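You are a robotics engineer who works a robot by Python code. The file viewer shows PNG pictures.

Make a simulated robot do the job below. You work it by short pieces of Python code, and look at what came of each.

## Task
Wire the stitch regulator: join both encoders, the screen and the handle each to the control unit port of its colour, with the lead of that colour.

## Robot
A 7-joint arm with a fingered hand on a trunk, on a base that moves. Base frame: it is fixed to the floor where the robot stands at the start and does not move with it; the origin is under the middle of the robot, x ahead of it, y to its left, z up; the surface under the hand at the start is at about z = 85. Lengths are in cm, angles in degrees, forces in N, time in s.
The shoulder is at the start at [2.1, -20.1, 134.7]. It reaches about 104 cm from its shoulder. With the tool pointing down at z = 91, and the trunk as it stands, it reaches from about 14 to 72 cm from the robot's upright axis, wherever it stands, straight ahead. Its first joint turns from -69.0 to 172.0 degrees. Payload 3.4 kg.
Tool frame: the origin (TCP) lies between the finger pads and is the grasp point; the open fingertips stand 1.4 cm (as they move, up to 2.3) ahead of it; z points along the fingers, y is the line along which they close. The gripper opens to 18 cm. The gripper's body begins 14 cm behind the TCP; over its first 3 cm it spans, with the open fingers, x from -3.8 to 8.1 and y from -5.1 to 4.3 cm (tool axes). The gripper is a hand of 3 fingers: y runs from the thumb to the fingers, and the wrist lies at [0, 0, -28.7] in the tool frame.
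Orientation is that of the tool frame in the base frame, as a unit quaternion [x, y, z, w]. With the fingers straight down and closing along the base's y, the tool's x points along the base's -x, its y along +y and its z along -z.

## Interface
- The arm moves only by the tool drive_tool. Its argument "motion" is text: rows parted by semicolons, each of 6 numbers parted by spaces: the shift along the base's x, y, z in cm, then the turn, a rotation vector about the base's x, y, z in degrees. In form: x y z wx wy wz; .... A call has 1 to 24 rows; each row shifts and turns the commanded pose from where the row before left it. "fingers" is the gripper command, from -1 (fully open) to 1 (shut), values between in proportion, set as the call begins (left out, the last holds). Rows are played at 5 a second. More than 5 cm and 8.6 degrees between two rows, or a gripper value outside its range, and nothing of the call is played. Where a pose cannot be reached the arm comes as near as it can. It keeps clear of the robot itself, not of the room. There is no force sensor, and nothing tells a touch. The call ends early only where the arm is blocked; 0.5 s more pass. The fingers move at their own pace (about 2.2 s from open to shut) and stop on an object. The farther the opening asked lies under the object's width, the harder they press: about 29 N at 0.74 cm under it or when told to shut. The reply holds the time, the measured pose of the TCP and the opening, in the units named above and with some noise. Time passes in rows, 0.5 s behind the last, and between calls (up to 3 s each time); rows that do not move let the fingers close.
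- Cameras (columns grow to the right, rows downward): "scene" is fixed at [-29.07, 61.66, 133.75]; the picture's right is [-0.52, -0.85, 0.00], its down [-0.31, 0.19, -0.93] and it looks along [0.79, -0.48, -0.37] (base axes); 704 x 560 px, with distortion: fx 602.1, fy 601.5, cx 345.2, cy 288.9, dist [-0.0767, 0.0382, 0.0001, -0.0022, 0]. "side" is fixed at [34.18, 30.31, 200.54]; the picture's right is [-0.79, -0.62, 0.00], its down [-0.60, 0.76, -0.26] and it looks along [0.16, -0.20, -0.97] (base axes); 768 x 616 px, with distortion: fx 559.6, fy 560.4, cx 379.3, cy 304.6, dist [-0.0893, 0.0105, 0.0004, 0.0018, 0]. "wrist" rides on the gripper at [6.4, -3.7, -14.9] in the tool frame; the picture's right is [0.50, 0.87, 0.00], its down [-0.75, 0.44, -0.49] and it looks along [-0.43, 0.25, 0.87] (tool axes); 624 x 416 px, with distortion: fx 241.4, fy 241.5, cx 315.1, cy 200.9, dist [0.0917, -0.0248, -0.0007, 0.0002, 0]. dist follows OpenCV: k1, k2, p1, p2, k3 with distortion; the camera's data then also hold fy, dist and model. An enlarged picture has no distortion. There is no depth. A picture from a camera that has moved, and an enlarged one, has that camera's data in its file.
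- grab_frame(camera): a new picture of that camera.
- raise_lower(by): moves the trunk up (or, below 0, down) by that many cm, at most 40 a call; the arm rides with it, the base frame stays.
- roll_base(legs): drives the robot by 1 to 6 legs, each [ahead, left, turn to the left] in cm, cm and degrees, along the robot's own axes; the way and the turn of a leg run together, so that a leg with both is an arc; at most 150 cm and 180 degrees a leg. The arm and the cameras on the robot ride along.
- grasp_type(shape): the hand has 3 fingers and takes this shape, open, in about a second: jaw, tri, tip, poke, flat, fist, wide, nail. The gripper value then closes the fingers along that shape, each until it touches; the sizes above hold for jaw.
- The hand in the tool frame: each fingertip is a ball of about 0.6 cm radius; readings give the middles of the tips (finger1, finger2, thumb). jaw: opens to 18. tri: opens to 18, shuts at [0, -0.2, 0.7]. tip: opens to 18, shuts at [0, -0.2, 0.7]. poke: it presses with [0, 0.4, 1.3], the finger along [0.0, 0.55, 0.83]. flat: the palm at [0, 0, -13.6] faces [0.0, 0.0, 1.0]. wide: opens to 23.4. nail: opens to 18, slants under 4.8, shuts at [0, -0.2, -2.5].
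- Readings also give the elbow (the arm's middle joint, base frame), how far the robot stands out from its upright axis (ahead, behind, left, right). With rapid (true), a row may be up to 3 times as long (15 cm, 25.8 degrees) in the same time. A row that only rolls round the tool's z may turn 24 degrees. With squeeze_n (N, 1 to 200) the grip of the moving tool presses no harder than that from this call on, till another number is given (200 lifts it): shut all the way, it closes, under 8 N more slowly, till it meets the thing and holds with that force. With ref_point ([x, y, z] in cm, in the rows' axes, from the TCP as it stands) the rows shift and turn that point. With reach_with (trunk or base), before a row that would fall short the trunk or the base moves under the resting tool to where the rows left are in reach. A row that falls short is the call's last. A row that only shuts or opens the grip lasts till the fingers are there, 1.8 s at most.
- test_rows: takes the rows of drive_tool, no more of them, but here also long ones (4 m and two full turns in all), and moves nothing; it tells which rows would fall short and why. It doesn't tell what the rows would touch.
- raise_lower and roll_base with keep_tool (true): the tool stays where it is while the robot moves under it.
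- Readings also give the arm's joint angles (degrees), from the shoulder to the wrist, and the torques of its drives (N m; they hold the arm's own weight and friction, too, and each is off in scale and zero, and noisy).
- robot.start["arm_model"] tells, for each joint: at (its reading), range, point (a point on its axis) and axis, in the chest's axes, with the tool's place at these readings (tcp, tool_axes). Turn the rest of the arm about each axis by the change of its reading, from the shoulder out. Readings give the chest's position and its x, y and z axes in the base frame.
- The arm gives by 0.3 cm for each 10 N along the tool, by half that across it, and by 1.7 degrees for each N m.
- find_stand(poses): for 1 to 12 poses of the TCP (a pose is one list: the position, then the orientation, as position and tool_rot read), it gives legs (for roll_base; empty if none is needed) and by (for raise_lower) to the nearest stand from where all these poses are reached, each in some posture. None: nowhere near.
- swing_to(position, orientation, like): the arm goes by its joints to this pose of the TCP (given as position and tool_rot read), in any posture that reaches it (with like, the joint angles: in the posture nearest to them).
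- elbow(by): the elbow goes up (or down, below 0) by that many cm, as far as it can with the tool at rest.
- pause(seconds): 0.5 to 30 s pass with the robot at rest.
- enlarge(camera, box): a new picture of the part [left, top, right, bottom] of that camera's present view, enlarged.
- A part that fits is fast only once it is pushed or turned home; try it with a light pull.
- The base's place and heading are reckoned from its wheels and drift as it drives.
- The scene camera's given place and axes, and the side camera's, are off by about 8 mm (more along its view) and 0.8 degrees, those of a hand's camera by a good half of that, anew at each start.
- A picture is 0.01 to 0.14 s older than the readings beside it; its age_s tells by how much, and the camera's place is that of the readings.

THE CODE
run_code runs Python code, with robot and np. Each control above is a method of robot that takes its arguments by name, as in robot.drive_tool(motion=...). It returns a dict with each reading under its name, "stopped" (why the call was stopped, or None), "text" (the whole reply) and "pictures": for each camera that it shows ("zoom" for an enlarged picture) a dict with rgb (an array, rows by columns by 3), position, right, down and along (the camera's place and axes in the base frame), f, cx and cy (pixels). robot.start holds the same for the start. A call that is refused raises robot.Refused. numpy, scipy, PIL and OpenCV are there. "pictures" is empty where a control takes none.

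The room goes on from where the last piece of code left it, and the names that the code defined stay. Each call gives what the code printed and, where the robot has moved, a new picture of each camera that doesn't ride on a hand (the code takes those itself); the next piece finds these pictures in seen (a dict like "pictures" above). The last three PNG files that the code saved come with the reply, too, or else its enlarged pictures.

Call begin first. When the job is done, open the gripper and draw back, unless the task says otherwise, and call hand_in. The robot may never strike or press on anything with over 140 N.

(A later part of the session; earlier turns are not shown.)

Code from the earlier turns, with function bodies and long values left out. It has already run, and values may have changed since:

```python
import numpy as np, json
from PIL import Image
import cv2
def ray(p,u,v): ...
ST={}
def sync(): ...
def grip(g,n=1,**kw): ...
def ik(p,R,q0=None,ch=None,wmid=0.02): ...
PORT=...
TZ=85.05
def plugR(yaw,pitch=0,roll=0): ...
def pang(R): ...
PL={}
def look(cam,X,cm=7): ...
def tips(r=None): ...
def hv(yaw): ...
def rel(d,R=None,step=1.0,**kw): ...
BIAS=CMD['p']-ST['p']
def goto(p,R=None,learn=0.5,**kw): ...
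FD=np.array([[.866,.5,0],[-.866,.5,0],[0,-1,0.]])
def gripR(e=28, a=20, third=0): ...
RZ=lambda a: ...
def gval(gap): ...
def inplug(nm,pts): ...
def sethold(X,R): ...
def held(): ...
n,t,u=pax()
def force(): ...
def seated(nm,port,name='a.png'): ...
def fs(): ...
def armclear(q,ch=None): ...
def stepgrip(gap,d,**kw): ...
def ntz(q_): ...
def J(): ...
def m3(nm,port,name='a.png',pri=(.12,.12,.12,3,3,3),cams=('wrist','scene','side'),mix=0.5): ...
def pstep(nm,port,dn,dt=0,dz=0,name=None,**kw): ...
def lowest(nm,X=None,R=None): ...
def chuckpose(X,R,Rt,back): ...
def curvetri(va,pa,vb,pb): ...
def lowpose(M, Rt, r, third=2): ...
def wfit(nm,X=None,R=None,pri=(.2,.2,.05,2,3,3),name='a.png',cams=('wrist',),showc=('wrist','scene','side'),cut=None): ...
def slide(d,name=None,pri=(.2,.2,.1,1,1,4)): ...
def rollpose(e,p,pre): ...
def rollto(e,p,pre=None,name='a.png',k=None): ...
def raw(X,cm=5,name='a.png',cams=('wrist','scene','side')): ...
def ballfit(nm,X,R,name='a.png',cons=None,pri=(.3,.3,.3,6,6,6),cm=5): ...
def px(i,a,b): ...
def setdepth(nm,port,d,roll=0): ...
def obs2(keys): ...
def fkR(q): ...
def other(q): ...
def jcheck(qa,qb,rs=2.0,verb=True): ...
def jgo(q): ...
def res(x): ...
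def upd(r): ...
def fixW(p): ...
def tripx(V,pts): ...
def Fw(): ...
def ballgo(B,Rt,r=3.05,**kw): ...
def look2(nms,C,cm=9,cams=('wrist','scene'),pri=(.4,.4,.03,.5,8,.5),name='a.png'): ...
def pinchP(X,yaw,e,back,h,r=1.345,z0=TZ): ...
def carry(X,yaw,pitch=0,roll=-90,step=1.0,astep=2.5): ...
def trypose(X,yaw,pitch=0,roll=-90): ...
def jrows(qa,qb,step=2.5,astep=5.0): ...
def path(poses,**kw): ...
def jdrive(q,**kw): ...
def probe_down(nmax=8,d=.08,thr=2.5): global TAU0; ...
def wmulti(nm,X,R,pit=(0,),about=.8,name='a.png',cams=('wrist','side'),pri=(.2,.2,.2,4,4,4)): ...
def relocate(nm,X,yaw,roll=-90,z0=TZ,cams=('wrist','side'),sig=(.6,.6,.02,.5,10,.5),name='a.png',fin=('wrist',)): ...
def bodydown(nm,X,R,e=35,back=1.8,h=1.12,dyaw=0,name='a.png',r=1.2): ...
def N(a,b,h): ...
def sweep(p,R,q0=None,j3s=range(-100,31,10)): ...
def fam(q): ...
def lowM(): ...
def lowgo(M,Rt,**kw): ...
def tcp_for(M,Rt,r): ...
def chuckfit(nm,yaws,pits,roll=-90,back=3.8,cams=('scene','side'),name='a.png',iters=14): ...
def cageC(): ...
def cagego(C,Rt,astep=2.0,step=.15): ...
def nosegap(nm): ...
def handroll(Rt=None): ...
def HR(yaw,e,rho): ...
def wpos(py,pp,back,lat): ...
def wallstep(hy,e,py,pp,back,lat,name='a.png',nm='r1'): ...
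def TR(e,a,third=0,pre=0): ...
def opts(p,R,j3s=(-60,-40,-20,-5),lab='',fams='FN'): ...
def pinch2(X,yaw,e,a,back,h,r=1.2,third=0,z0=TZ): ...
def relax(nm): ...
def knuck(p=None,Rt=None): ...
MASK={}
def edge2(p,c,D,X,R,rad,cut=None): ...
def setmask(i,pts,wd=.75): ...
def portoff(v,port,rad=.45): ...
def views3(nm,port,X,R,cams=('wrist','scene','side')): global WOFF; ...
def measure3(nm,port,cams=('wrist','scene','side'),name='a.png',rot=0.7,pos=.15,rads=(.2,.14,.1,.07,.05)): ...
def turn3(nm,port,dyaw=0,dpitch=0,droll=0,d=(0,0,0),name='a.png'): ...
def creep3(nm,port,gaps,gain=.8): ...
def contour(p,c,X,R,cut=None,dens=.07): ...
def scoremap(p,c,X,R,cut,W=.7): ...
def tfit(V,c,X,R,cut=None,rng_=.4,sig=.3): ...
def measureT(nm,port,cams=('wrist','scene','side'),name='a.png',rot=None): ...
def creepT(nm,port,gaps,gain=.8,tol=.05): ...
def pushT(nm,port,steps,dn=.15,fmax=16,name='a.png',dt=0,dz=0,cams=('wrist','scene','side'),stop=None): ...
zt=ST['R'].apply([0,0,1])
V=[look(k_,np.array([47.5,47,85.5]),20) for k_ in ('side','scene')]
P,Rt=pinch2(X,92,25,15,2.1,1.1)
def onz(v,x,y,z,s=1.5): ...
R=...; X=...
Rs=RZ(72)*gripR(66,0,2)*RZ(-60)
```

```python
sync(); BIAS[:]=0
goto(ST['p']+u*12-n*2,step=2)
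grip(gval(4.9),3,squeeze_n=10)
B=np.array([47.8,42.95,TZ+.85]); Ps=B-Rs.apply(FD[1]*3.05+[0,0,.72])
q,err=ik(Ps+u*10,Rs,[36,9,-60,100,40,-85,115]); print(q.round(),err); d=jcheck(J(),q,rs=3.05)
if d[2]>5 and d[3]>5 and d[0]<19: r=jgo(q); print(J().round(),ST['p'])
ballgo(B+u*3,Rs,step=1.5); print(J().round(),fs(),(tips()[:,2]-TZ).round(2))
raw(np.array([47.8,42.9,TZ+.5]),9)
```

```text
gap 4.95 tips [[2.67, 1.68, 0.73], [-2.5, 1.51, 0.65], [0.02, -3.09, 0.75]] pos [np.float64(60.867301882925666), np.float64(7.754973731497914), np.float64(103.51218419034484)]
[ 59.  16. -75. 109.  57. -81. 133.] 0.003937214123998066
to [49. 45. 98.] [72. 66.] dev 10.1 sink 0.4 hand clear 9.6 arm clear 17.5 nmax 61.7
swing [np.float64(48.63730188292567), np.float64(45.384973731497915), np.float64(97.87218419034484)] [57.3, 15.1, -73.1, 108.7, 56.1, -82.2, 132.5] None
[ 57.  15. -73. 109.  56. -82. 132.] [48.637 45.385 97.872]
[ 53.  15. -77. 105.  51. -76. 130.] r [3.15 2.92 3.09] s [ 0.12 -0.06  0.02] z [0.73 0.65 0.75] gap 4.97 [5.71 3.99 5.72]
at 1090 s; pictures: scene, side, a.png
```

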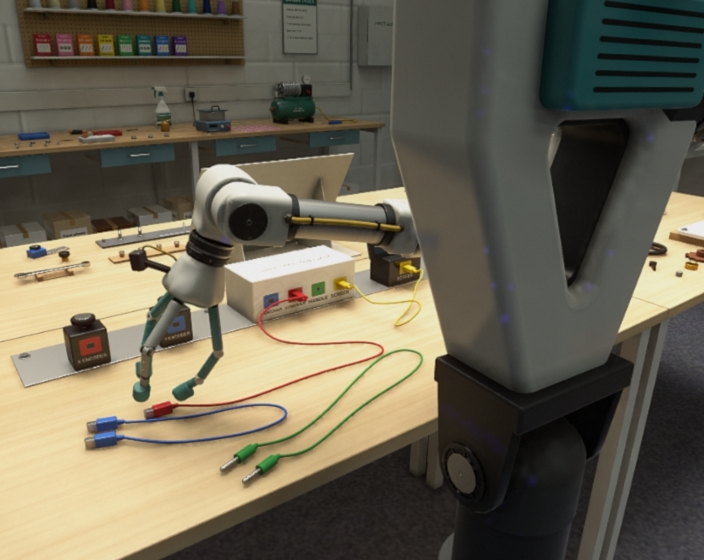

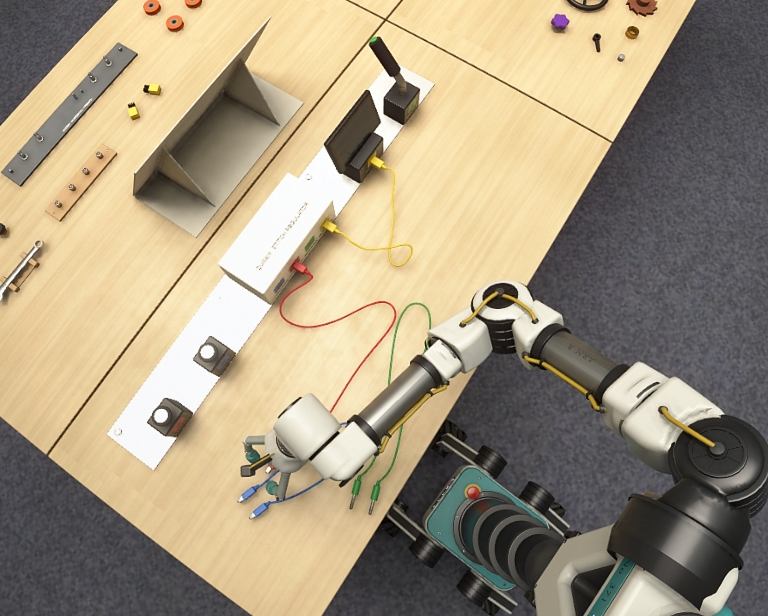

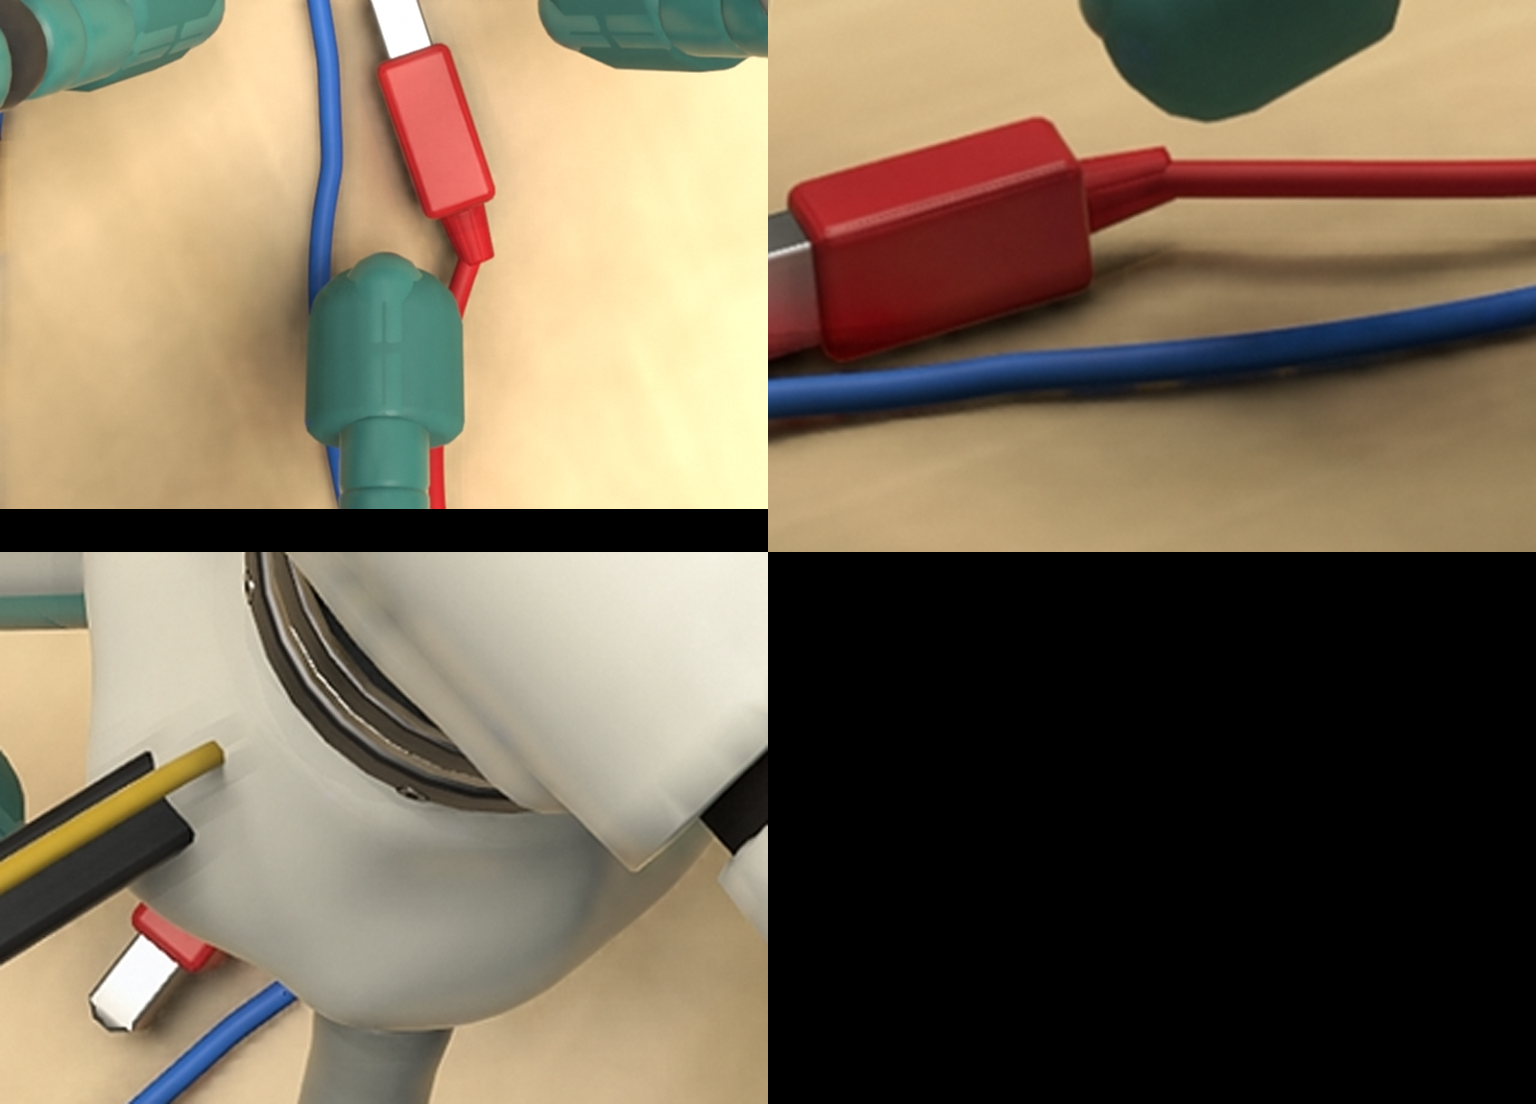

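```python
B=np.array([47.75,43.05,TZ]); ballgo(B+u*1.6,Rs,r=2.92,step=.4); ballgo(B+u*1.2,Rs,r=2.92,step=.15); TAU0=np.array(ST['r']['joint torques'])
for h_ in (1.05,.92):
    ballgo(B+u*h_,Rs,r=2.92,step=.1); print((tips()[:,2]-TZ).round(2),force(),fs())
raw(np.array([47.8,42.9,TZ+.5]),8,cams=('wrist','scene'))
```

```text
[2.98 1.26 2.99] [-1.8 -2.7  1.7] r [3.15 2.92 3.09] s [ 0.12 -0.06  0.02] z [0.73 0.65 0.75] gap 4.97
[2.61 0.89 2.62] [-0.8 -0.6  0.6] r [3.15 2.92 3.09] s [ 0.12 -0.06  0.02] z [0.73 0.65 0.75] gap 4.97
at 1094 s; pictures: scene, side, a.png
```

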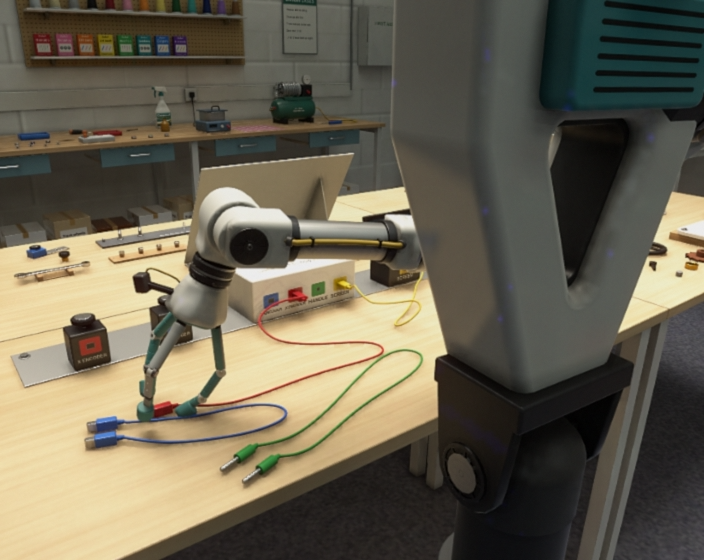

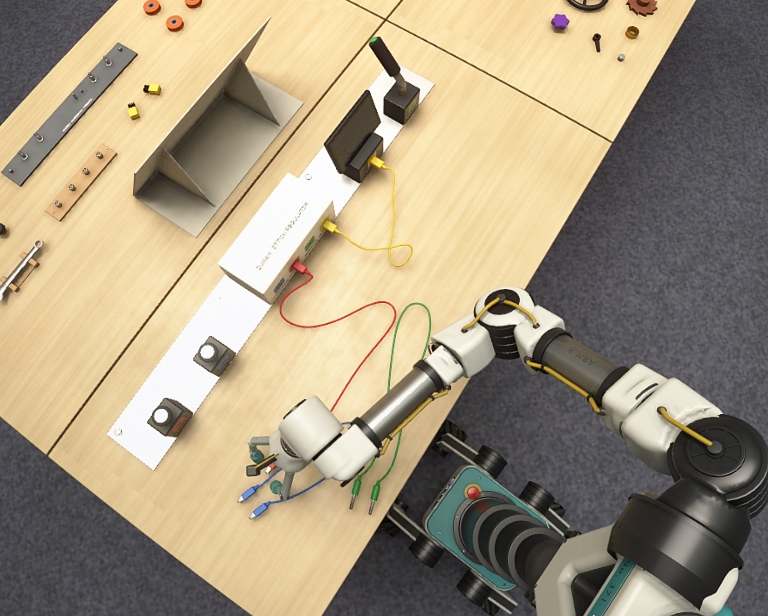

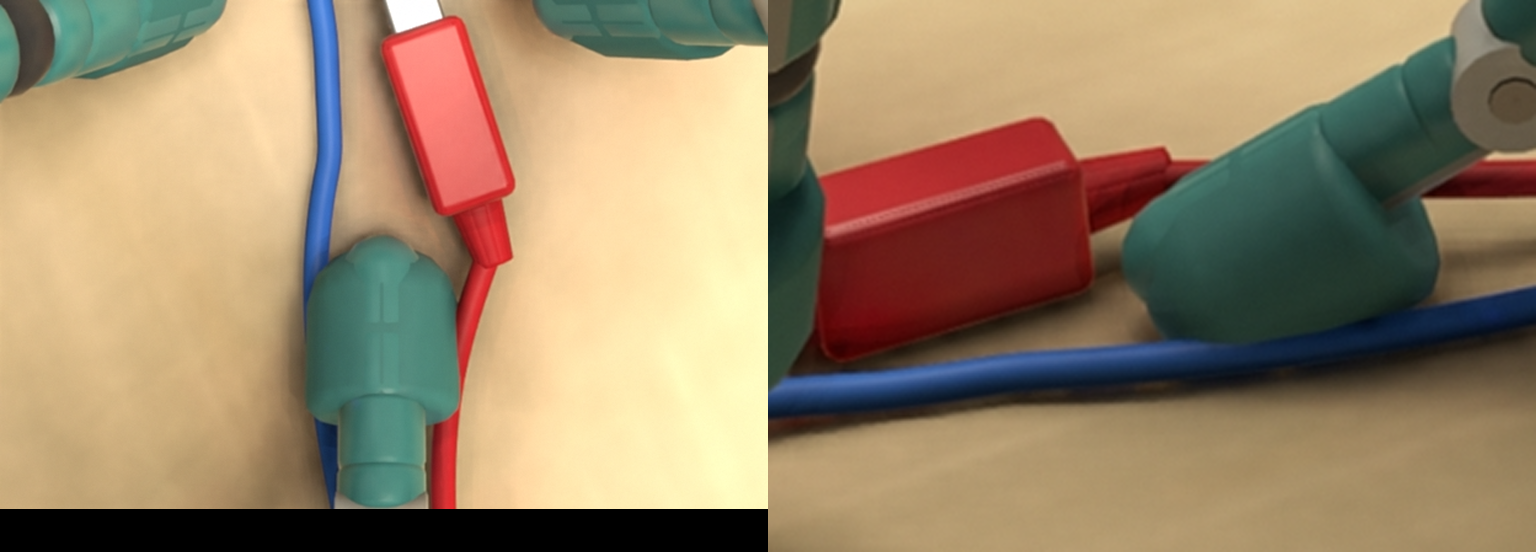

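```python
rel(-u*.12,step=.06); print((tips()[:,2]-TZ).round(2),force())
rel(hv(165)*1.5,step=.25); print((tips()[:,2]-TZ).round(2),force(),fs())
raw(np.array([46.8,43.5,TZ+.5]),11,cams=('wrist','scene'),name='b.png')
rel(hv(165)*1.6,step=.25); print((tips()[:,2]-TZ).round(2),force(),fs())
raw(np.array([46,44,TZ+.5]),12,cams=('wrist','scene'))
```

```text
[2.62 0.9  2.63] [-2.1 -1.9  2.1]
[2.45 0.73 2.46] [-1.8 -0.9  1.7] r [3.15 2.92 3.09] s [ 0.12 -0.06  0.02] z [0.73 0.65 0.75] gap 4.97
[2.46 0.74 2.47] [-3.9 -3.7  2.1] r [3.15 2.92 3.09] s [ 0.12 -0.06  0.02] z [0.73 0.65 0.75] gap 4.94
at 1099 s; pictures: scene, side, b.png, a.png
```

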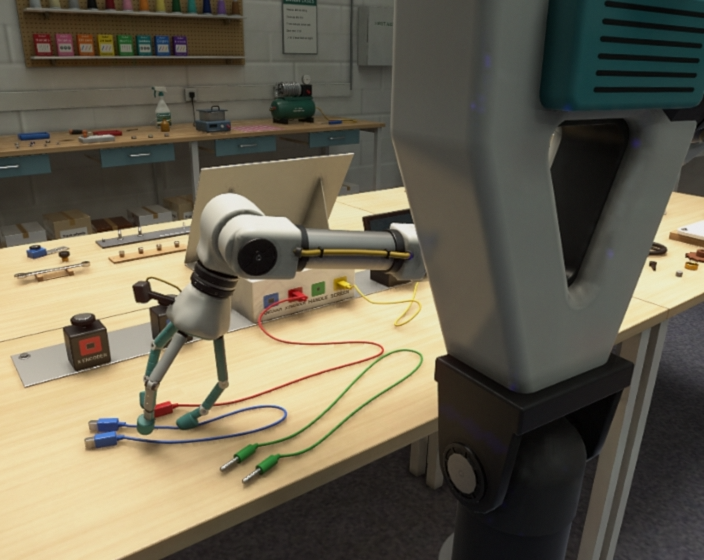

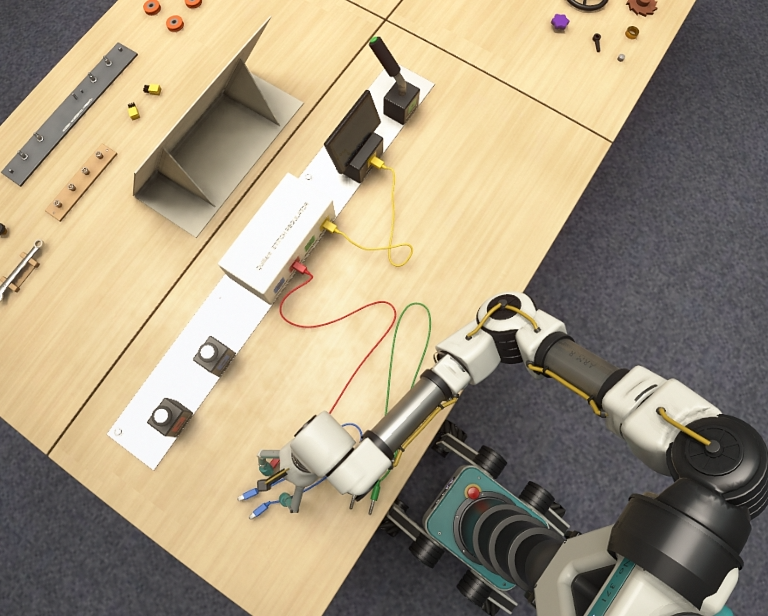

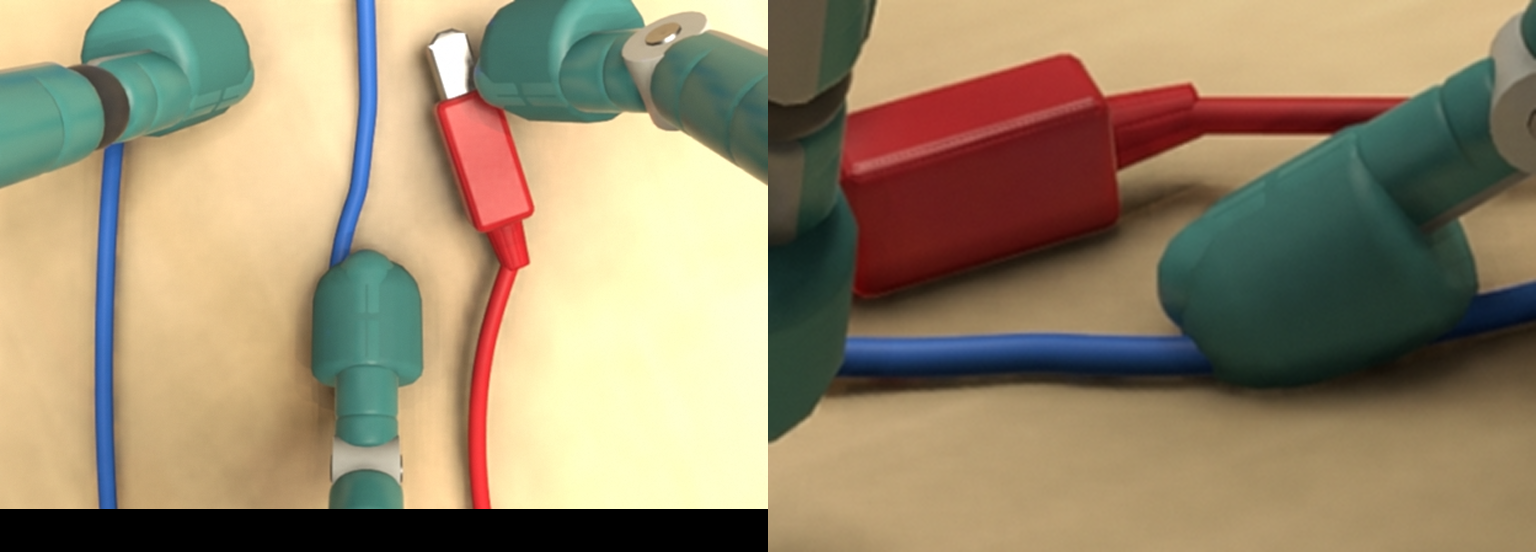

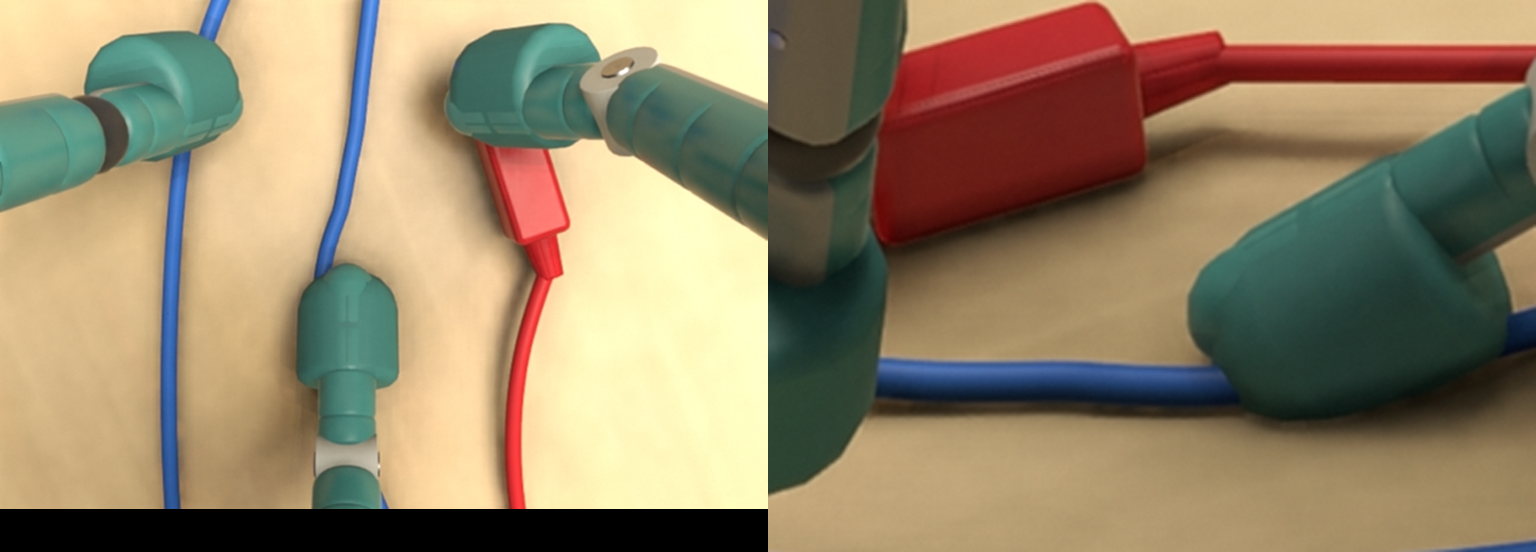

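```python
rel(u*.5-hv(165)*.3,step=.2); rel(u*2.5,step=.6)
ballgo(np.array([47.2,51.5,TZ+3.6]),Rs,r=2.92,step=1.2)
for m in ('b1','b2'):
    X,R=PL[m]; X,R=relocate(m,X,pang(R)[0],cams=('wrist','scene'),sig=(.5,.5,.02,.5,8,.5),name=None); print(m,X.round(2))
look2(['b1','b2'],(PL['b1'][0]+PL['b2'][0])/2-hv(76)*2,cm=14)
```

```text
front [-18.33  49.2    0.71] ypr [ 61.6  -3.  -91.6] n [96] | balls [[1.13, -4.55, -1.05], [-3.46, -2.57, 1.07], [0.25, -4.66, 4.33]] h [5.22 3.42 5.23]
b1 [49.69 53.74 85.76]
front [-22.11  50.82   0.79] ypr [ 77.8  -1.2 -85.1] n [109] | balls [[0.53, -4.88, -4.96], [-3.37, -2.72, -1.84], [1.18, -4.44, 0.44]] h [5.22 3.42 5.23]
b2 [45.79 55.02 85.84]
at 1103 s; pictures: scene, side, a.png
```

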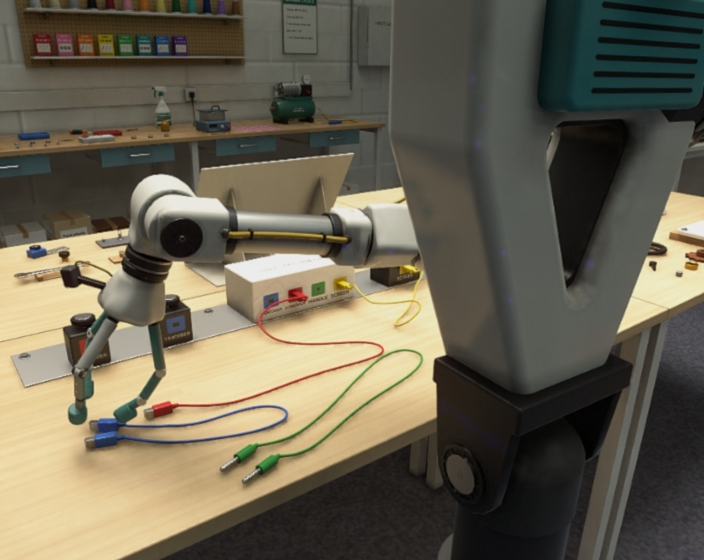

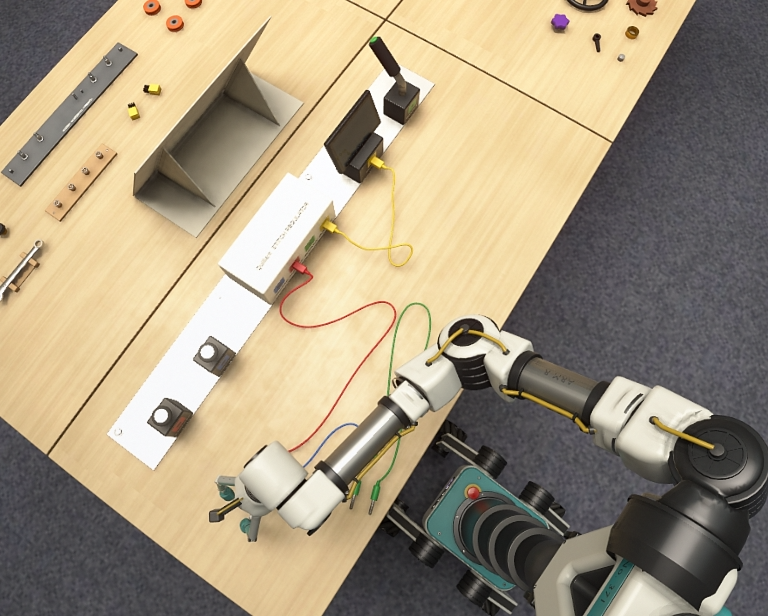

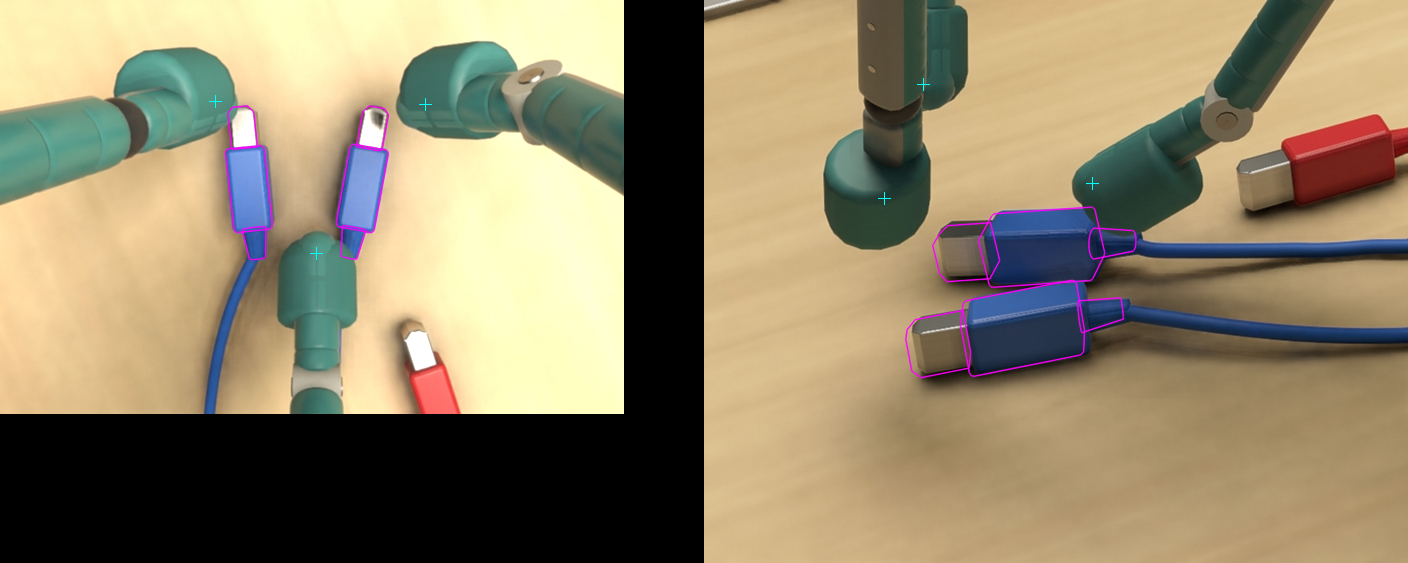

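```python
m1=PL['b1'][0]-PL['b1'][1].apply([1.2,0,0]); m2=PL['b2'][0]-PL['b2'][1].apply([1.2,0,0]); mid=(m1+m2)/2; B=mid+hv(72)*1.0; B[2]=TZ
ballgo(B+u*3.0,Rs,r=2.92,step=.8); ballgo(B+u*1.6,Rs,r=2.92,step=.4); ballgo(B+u*.95,Rs,r=2.92,step=.2); print((tips()[:,2]-TZ).round(2))
look2(['b1','b2'],mid,cm=12,name='b.png')
rel(hv(167)*3.0,step=.25); print((tips()[:,2]-TZ).round(2),fs())
rel(-hv(167)*.4,step=.2); rel(u*3,step=.6)
X,R=PL['b2']; X,R=relocate('b2',X+hv(167)*2.5,pang(R)[0],cams=('wrist','scene'),sig=(.6,.6,.02,.5,15,.5),name=None); print(X.round(2))
look2(['b1','b2'],(PL['b1'][0]+PL['b2'][0])/2-hv(76)*2,cm=16)
```

```text
[2.67 0.86 2.68]
[2.74 0.93 2.75] r [3.15 3.14 3.09] s [0.12 0.08 0.02] z [0.73 0.64 0.75] gap 4.95
front [-24.14  51.37   0.73] ypr [ 79.5  -0.  -86.5] n [56] | balls [[3.2, -5.41, -4.36], [-0.63, -3.4, -1.08], [4.0, -5.09, 1.03]] h [5.86 4.05 5.87]
[43.72 55.39 85.78]
at 1112 s; pictures: scene, side, b.png, a.png
```

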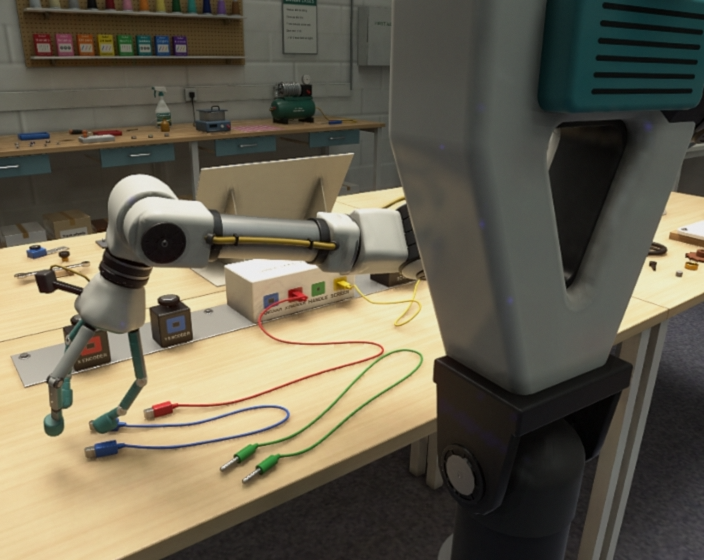

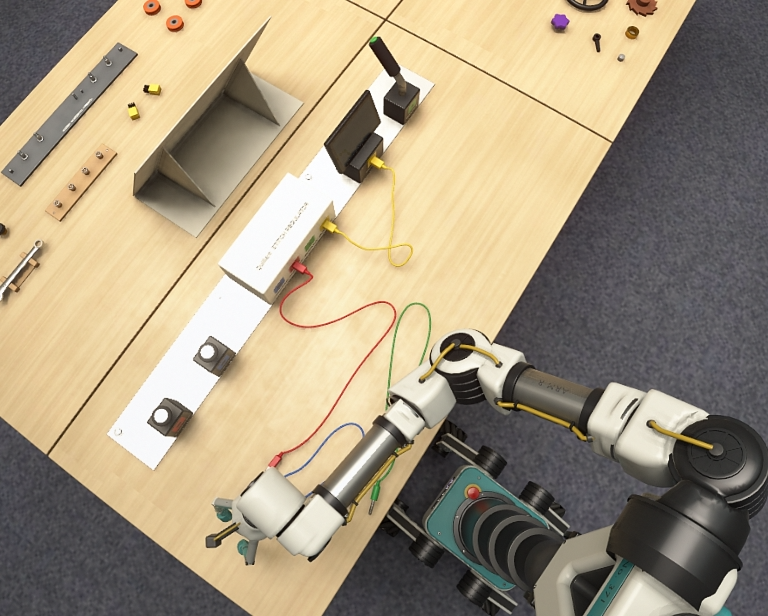

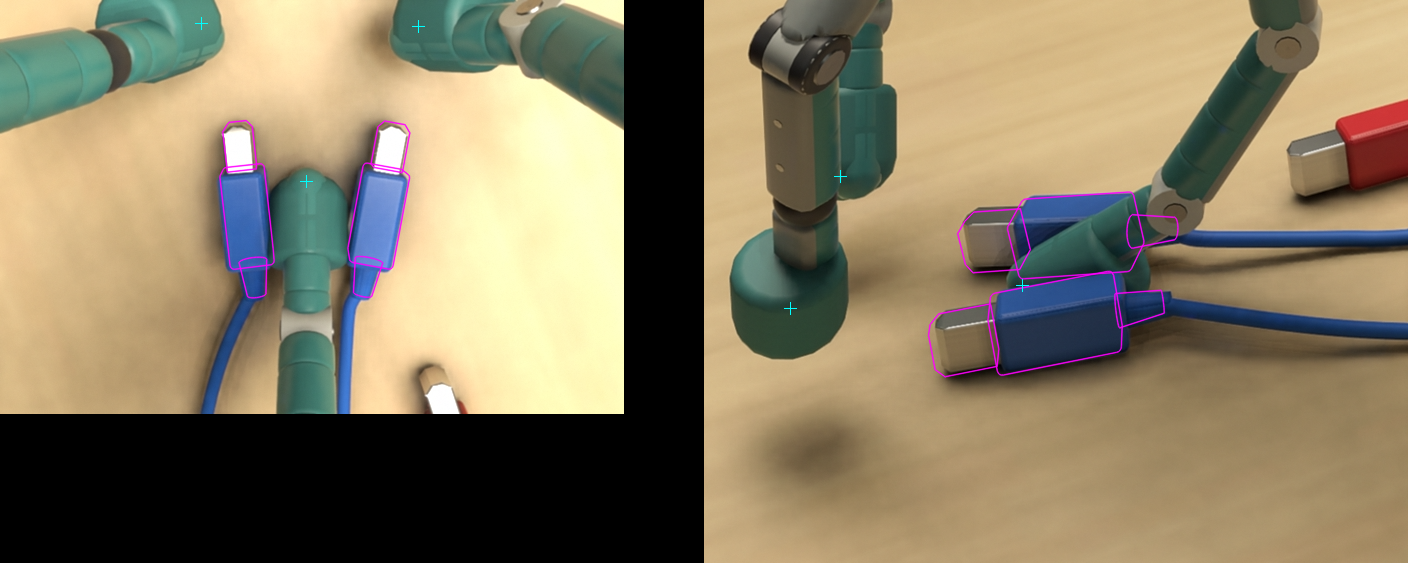

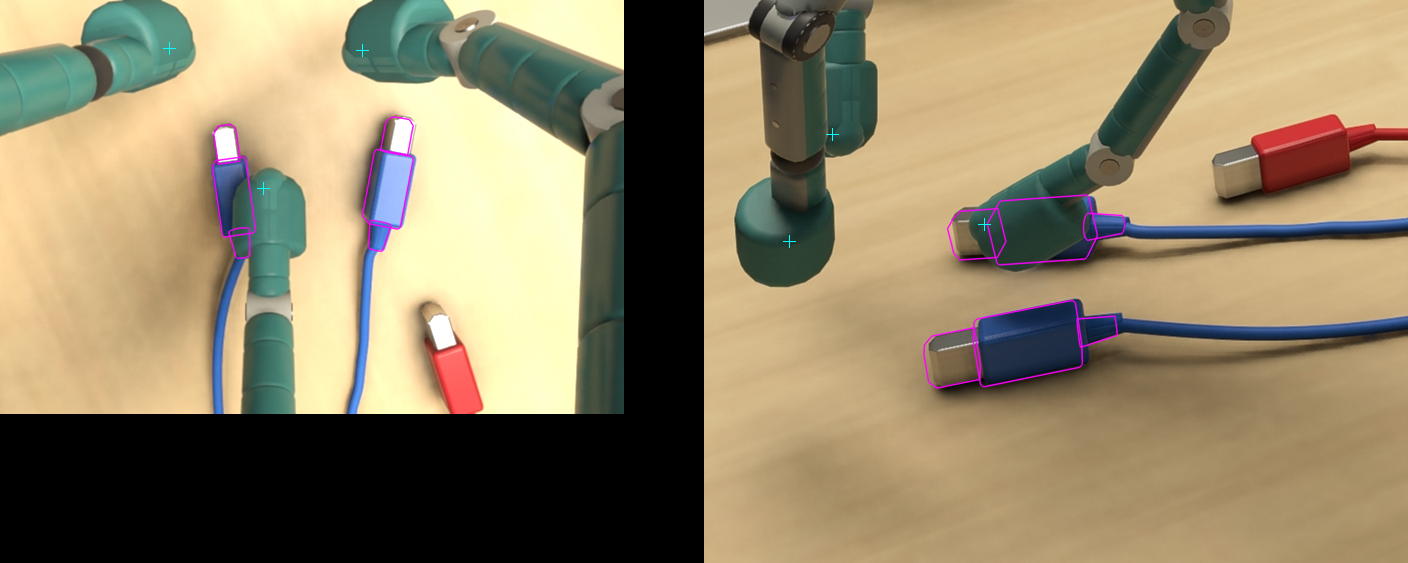

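```python
def pinch3(X,yaw,e=25,a=16,back=2.1,h=1.1,pre=4,r=1.2,third=0,z0=TZ):
    Rt=RZ(yaw)*gripR(e,a,third)*RZ(pre); M=np.r_[(X-hv(yaw)*back)[:2],z0+h]; return lowpose(M,Rt,r,third),Rt
rel(u*6,step=1.5); grip(gval(2.3),3,squeeze_n=10)
X,R=PL['r2']; yw=pang(R)[0]; P,Rt=pinch3(X,yw)
q,err=ik(P+u*8,Rt,[28,28,-60,100,74,-32,20]); print(q.round(),err); d=jcheck(J(),q)
if d[2]>3 and d[3]>5 and d[0]<19: r=jgo(q)
goto(P+u*2.2,Rt,step=1); goto(P+u*1.8,Rt,step=.4); print(J().round(),armclear(J()))
X,R=wfit('r2',X,R,pri=(.2,.2,.05,1,3,1)); print(fs())
```

```text
gap 2.43 tips [[1.53, 0.95, 0.67], [-1.52, 0.9, 0.72], [0.03, -1.82, 0.73]] pos [np.float64(45.947301882925665), np.float64(56.884973731497915), np.float64(96.58218419034485)]
[ 28.  31. -58. 114.  56. -36.  47.] 0.00020253519508206056
to [49. 44. 95.] [72.8 25. ] dev 1.9 sink 0.8 hand clear 6.7 arm clear 16.7 nmax 52.8
swing [np.float64(49.18730188292567), np.float64(43.414973731497916), np.float64(95.02218419034484)] [27.7, 29.9, -57.8, 113.4, 55.2, -37.1, 47.0] None
[ 26.  29. -60. 106.  58. -32.  40.] 10.740149951136246
front [-19.27  41.5    0.81] ypr [ 90.8   0.4 -91.6] n [82] | balls [[-1.25, -4.28, -0.38], [-2.75, -1.75, -1.19], [-1.7, -2.0, 1.75]] h [5.09 2.58 2.75]
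r [1.8  1.77 1.82] s [ 0.06 -0.02  0.03] z [0.67 0.72 0.73] gap 2.37
at 1120 s; pictures: scene, side, a.png
```

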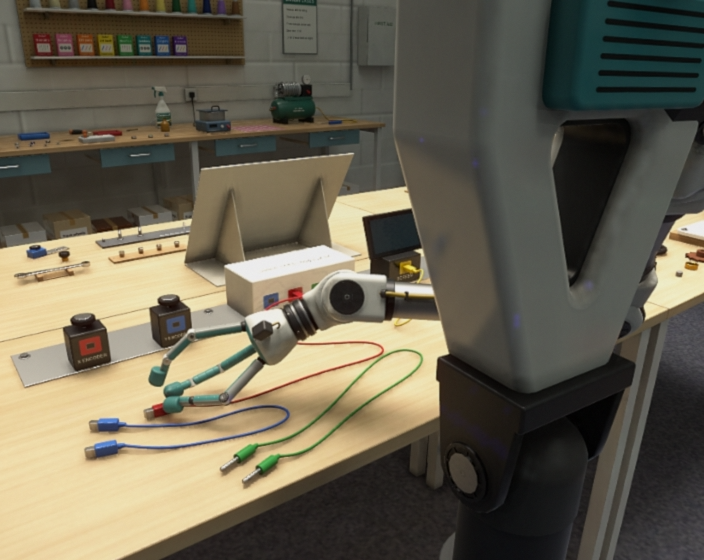

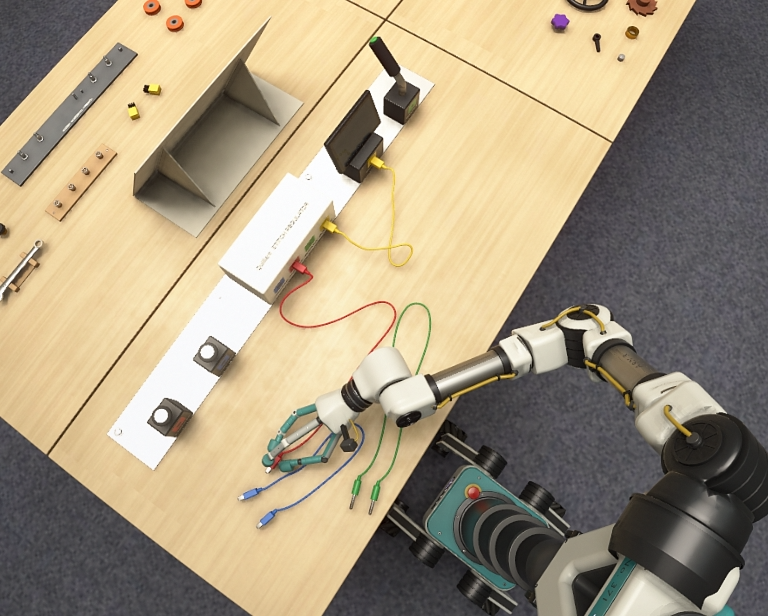

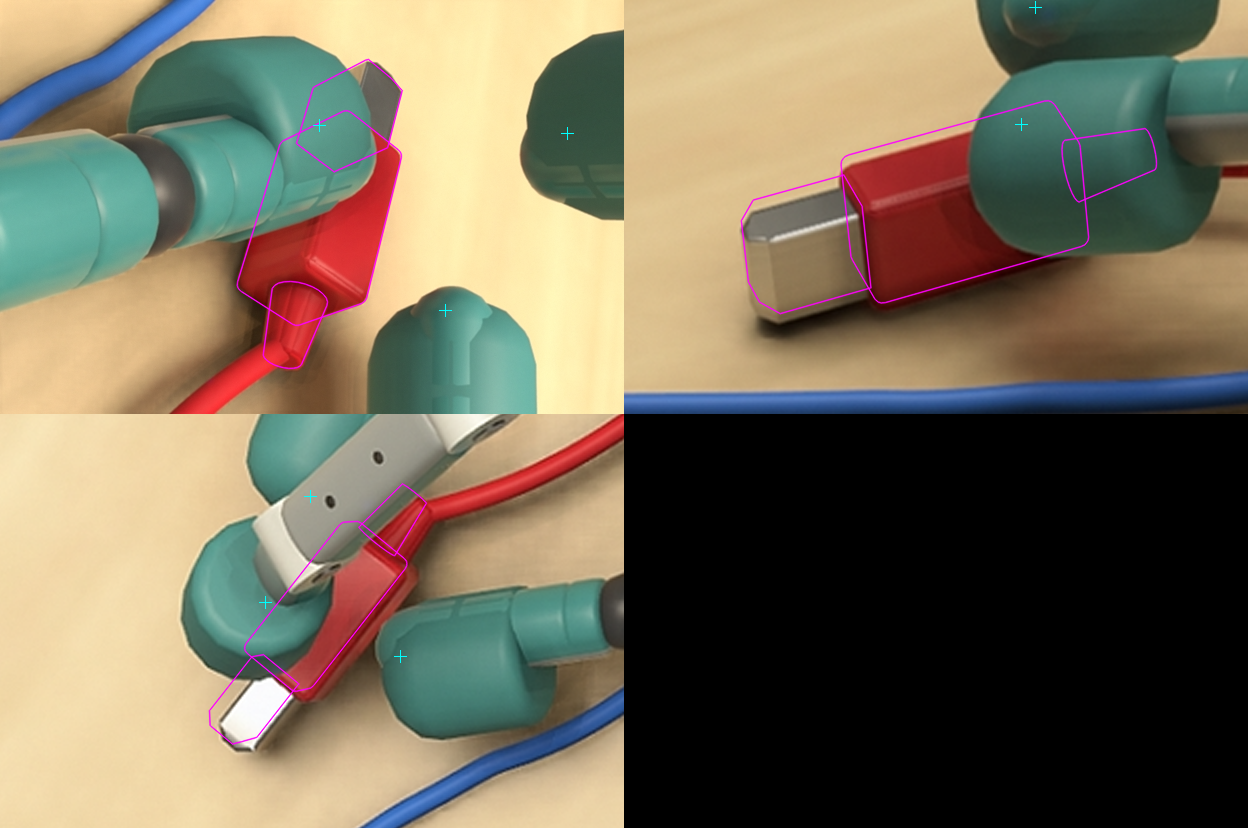

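```python
def pickdown(nm,X,R,name='a.png',lat=0,**kw):
    pri=(.15,.15,.05,1,2,1) if nm[0]!='g' else (.15,.15,.05,1,1,2); third=kw.get('third',0); two=[i for i in range(3) if i!=third]
    yw=pang(R)[0]; P,Rt=pinch3(X,yw,**kw); goto(P+u*.8,Rt,step=.3,astep=1.5); X,R=wfit(nm,X,R,pri=pri,name=None)
    P,_=pinch3(X,yw,**kw); L=np.cross(u,hv(yw)); goto(P+u*.25+L*lat,Rt,step=.2); X,R=wfit(nm,X,R,pri=pri,name=None)
    P,_=pinch3(X,yw,**kw); err=P+L*lat-ST['p']; globals()['TAU0']=np.array(ST['r']['joint torques']); rel(err*[.8,.8,1],step=.1)
    X,R=wfit(nm,X,R,pri=pri,name=name); print(fs(),force(),'mid',inplug(nm,tips()[two]).mean(0).round(2),knuck()); return X,R
X,R=pickdown('r2',X,plugR(90,0,-90),back=2.0)
```

```text
front [-19.38  41.56   0.78] ypr [ 90.8   0.4 -90.4] n [98] | balls [[-1.02, -3.29, -0.55], [-2.5, -0.77, -1.43], [-1.5, -0.97, 1.53]] h [4.07 1.54 1.73]
front [-19.4   41.68   0.84] ypr [ 91.    0.9 -90.3] n [102] | balls [[-1.19, -2.81, -0.45], [-2.69, -0.31, -1.33], [-1.68, -0.48, 1.62]] h [3.62 1.11 1.28]
front [-19.38  41.6    0.82] ypr [ 91.1   1.  -90.3] n [105] | balls [[-0.93, -2.51, -0.55], [-2.46, -0.07, -1.52], [-1.43, -0.18, 1.52]] h [3.31 0.86 0.97]
r [1.8  1.8  1.82] s [ 0.06 -0.12  0.03] z [0.67 0.71 0.73] gap 2.30 [-0.6  0.4 -0.6] mid [-1.94 -0.13  0.  ] [10.08  1.04  1.72]
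at 1124 s; pictures: scene, side, a.png
```

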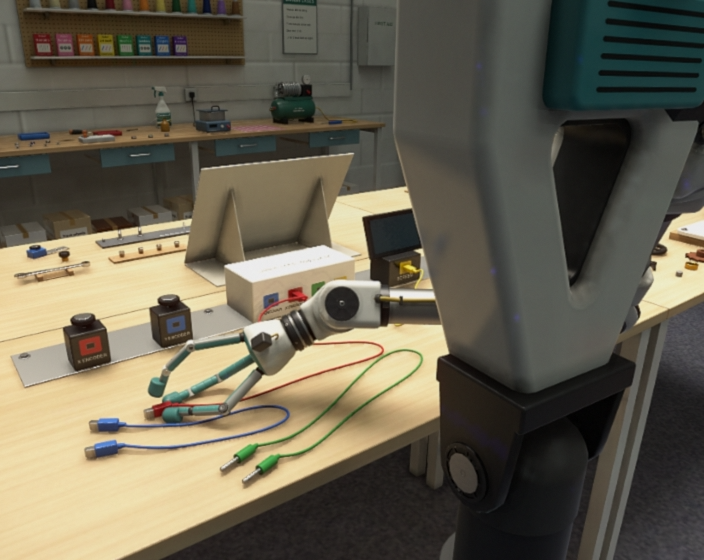

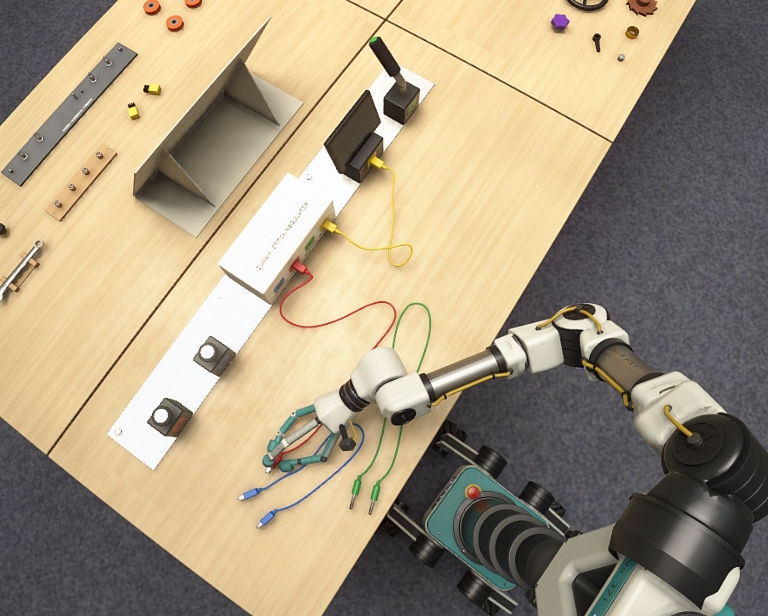

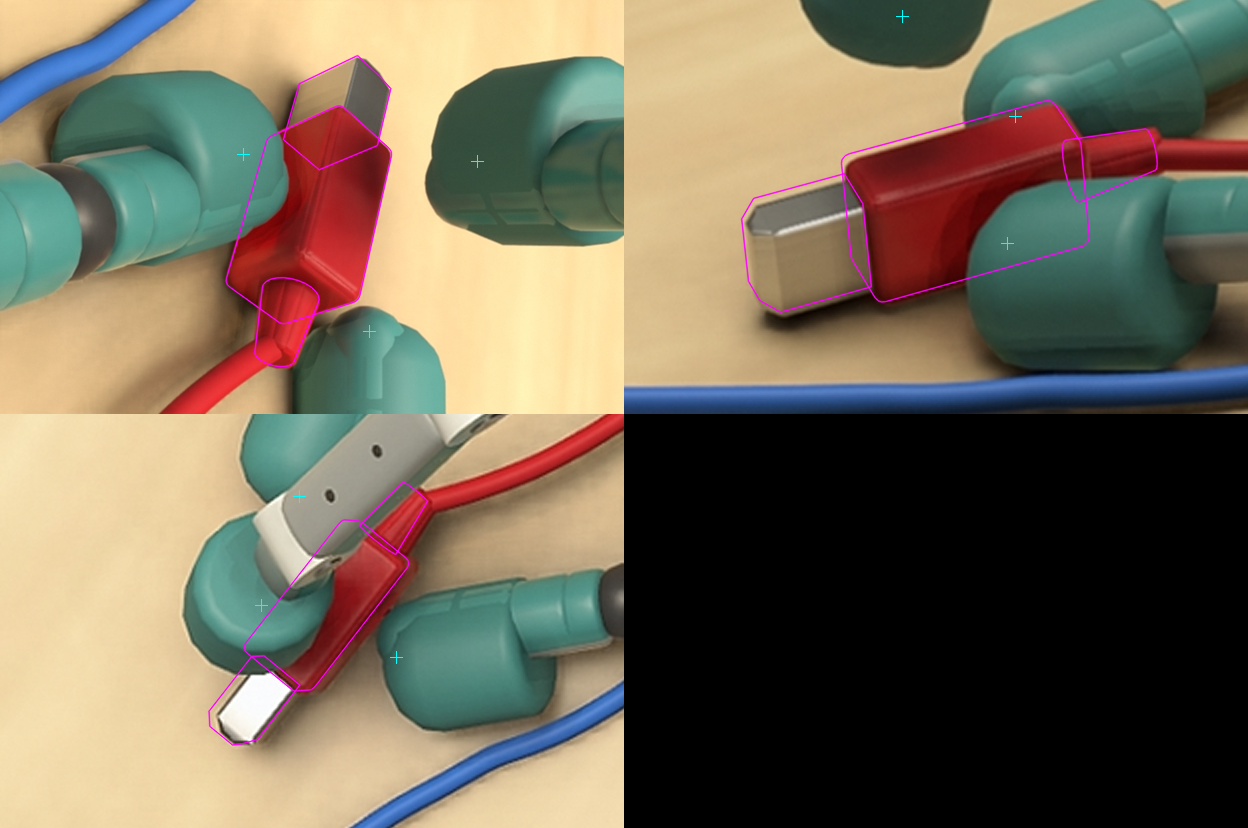

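```python
def pickclose(nm,X,R,name='a.png'):
    grip(gval(1.0),6,squeeze_n=5); print(fs())
    X,R=wfit(nm,X,R,pri=(.2,.2,.1,4,4,4),name=None,cams=('wrist','scene','side'))
    grip(gval(0.5),5,squeeze_n=10); print(fs())
    X,R=wmulti(nm,X,R,pit=(0,-5),about=-1.9,cams=('wrist','scene','side'),name=None); print(relax(nm)); sethold(X,R)
    rel(u*1.0,step=.2); X,R=held(); X,R=wmulti(nm,X,R,cams=('wrist','scene','side'),pri=(.15,.15,.15,3,3,3),name=name); print(relax(nm),fs(),'rho',handroll()); sethold(X,R); return X,R
rel(-u*.13-hv(90)*.1,step=.07); print(force(),(tips()[:,2]-TZ).round(2))
X,R=pickclose('r2',X,R)
```

```text
[-0.9 -1.2 -2.8] [3.09 0.68 0.74]
gap 1.32 tips [[0.76, 0.35, 0.52], [-0.92, 0.71, 0.71], [-0.06, -1.28, 0.75]] pos [np.float64(49.31730188292567), np.float64(43.704973731497915), np.float64(86.69218419034485)]
r [0.83 1.15 1.28] s [-0.08 -0.15 -0.06] z [0.52 0.71 0.75] gap 1.32
front [-19.12  41.64   0.8 ] ypr [ 89.4   2.  -96.4] n [20, 65, 34] | balls [[-1.58, -1.42, -0.14], [-2.3, -0.05, -0.9], [-1.73, -0.16, 1.19]] h [2.18 0.87 0.77]
gap 1.24 tips [[0.49, 0.26, 0.52], [-0.92, 0.71, 0.71], [0.02, -1.22, 0.61]] pos [np.float64(49.32730188292567), np.float64(43.704973731497915), np.float64(86.70218419034485)]
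r [0.55 1.15 1.22] s [-0.02 -0.15  0.02] z [0.52 0.71 0.61] gap 1.24
   0 [ 88.1   2.  -97. ] 103
   -5 [ 87.5   1.3 -98.1] 107
front [-19.03  41.59   0.77] ypr [ 87.5   1.3 -98.1] low -0.13 balls [[-1.69, -1.19, -0.12], [-2.23, -0.03, -0.89], [-1.82, -0.37, 1.19]] toolz [ 0.87  0.47 -0.15]
tool vs plug: toward W 28.1, toward T -8.5
front [-19.05  41.55   1.54] ypr [ 87.7   0.4 -99.2] low 0.67 balls [[-1.55, -1.33, -0.14], [-2.09, -0.01, -0.78], [-1.65, -0.53, 1.19]] toolz [ 0.87  0.46 -0.14]
tool vs plug: toward W 27.5, toward T -8.3 r [0.55 1.18 1.22] s [-0.02  0.02  0.02] z [0.52 0.75 0.61] gap 1.21 rho -116.0
at 1129 s; pictures: scene, side, a.png
```

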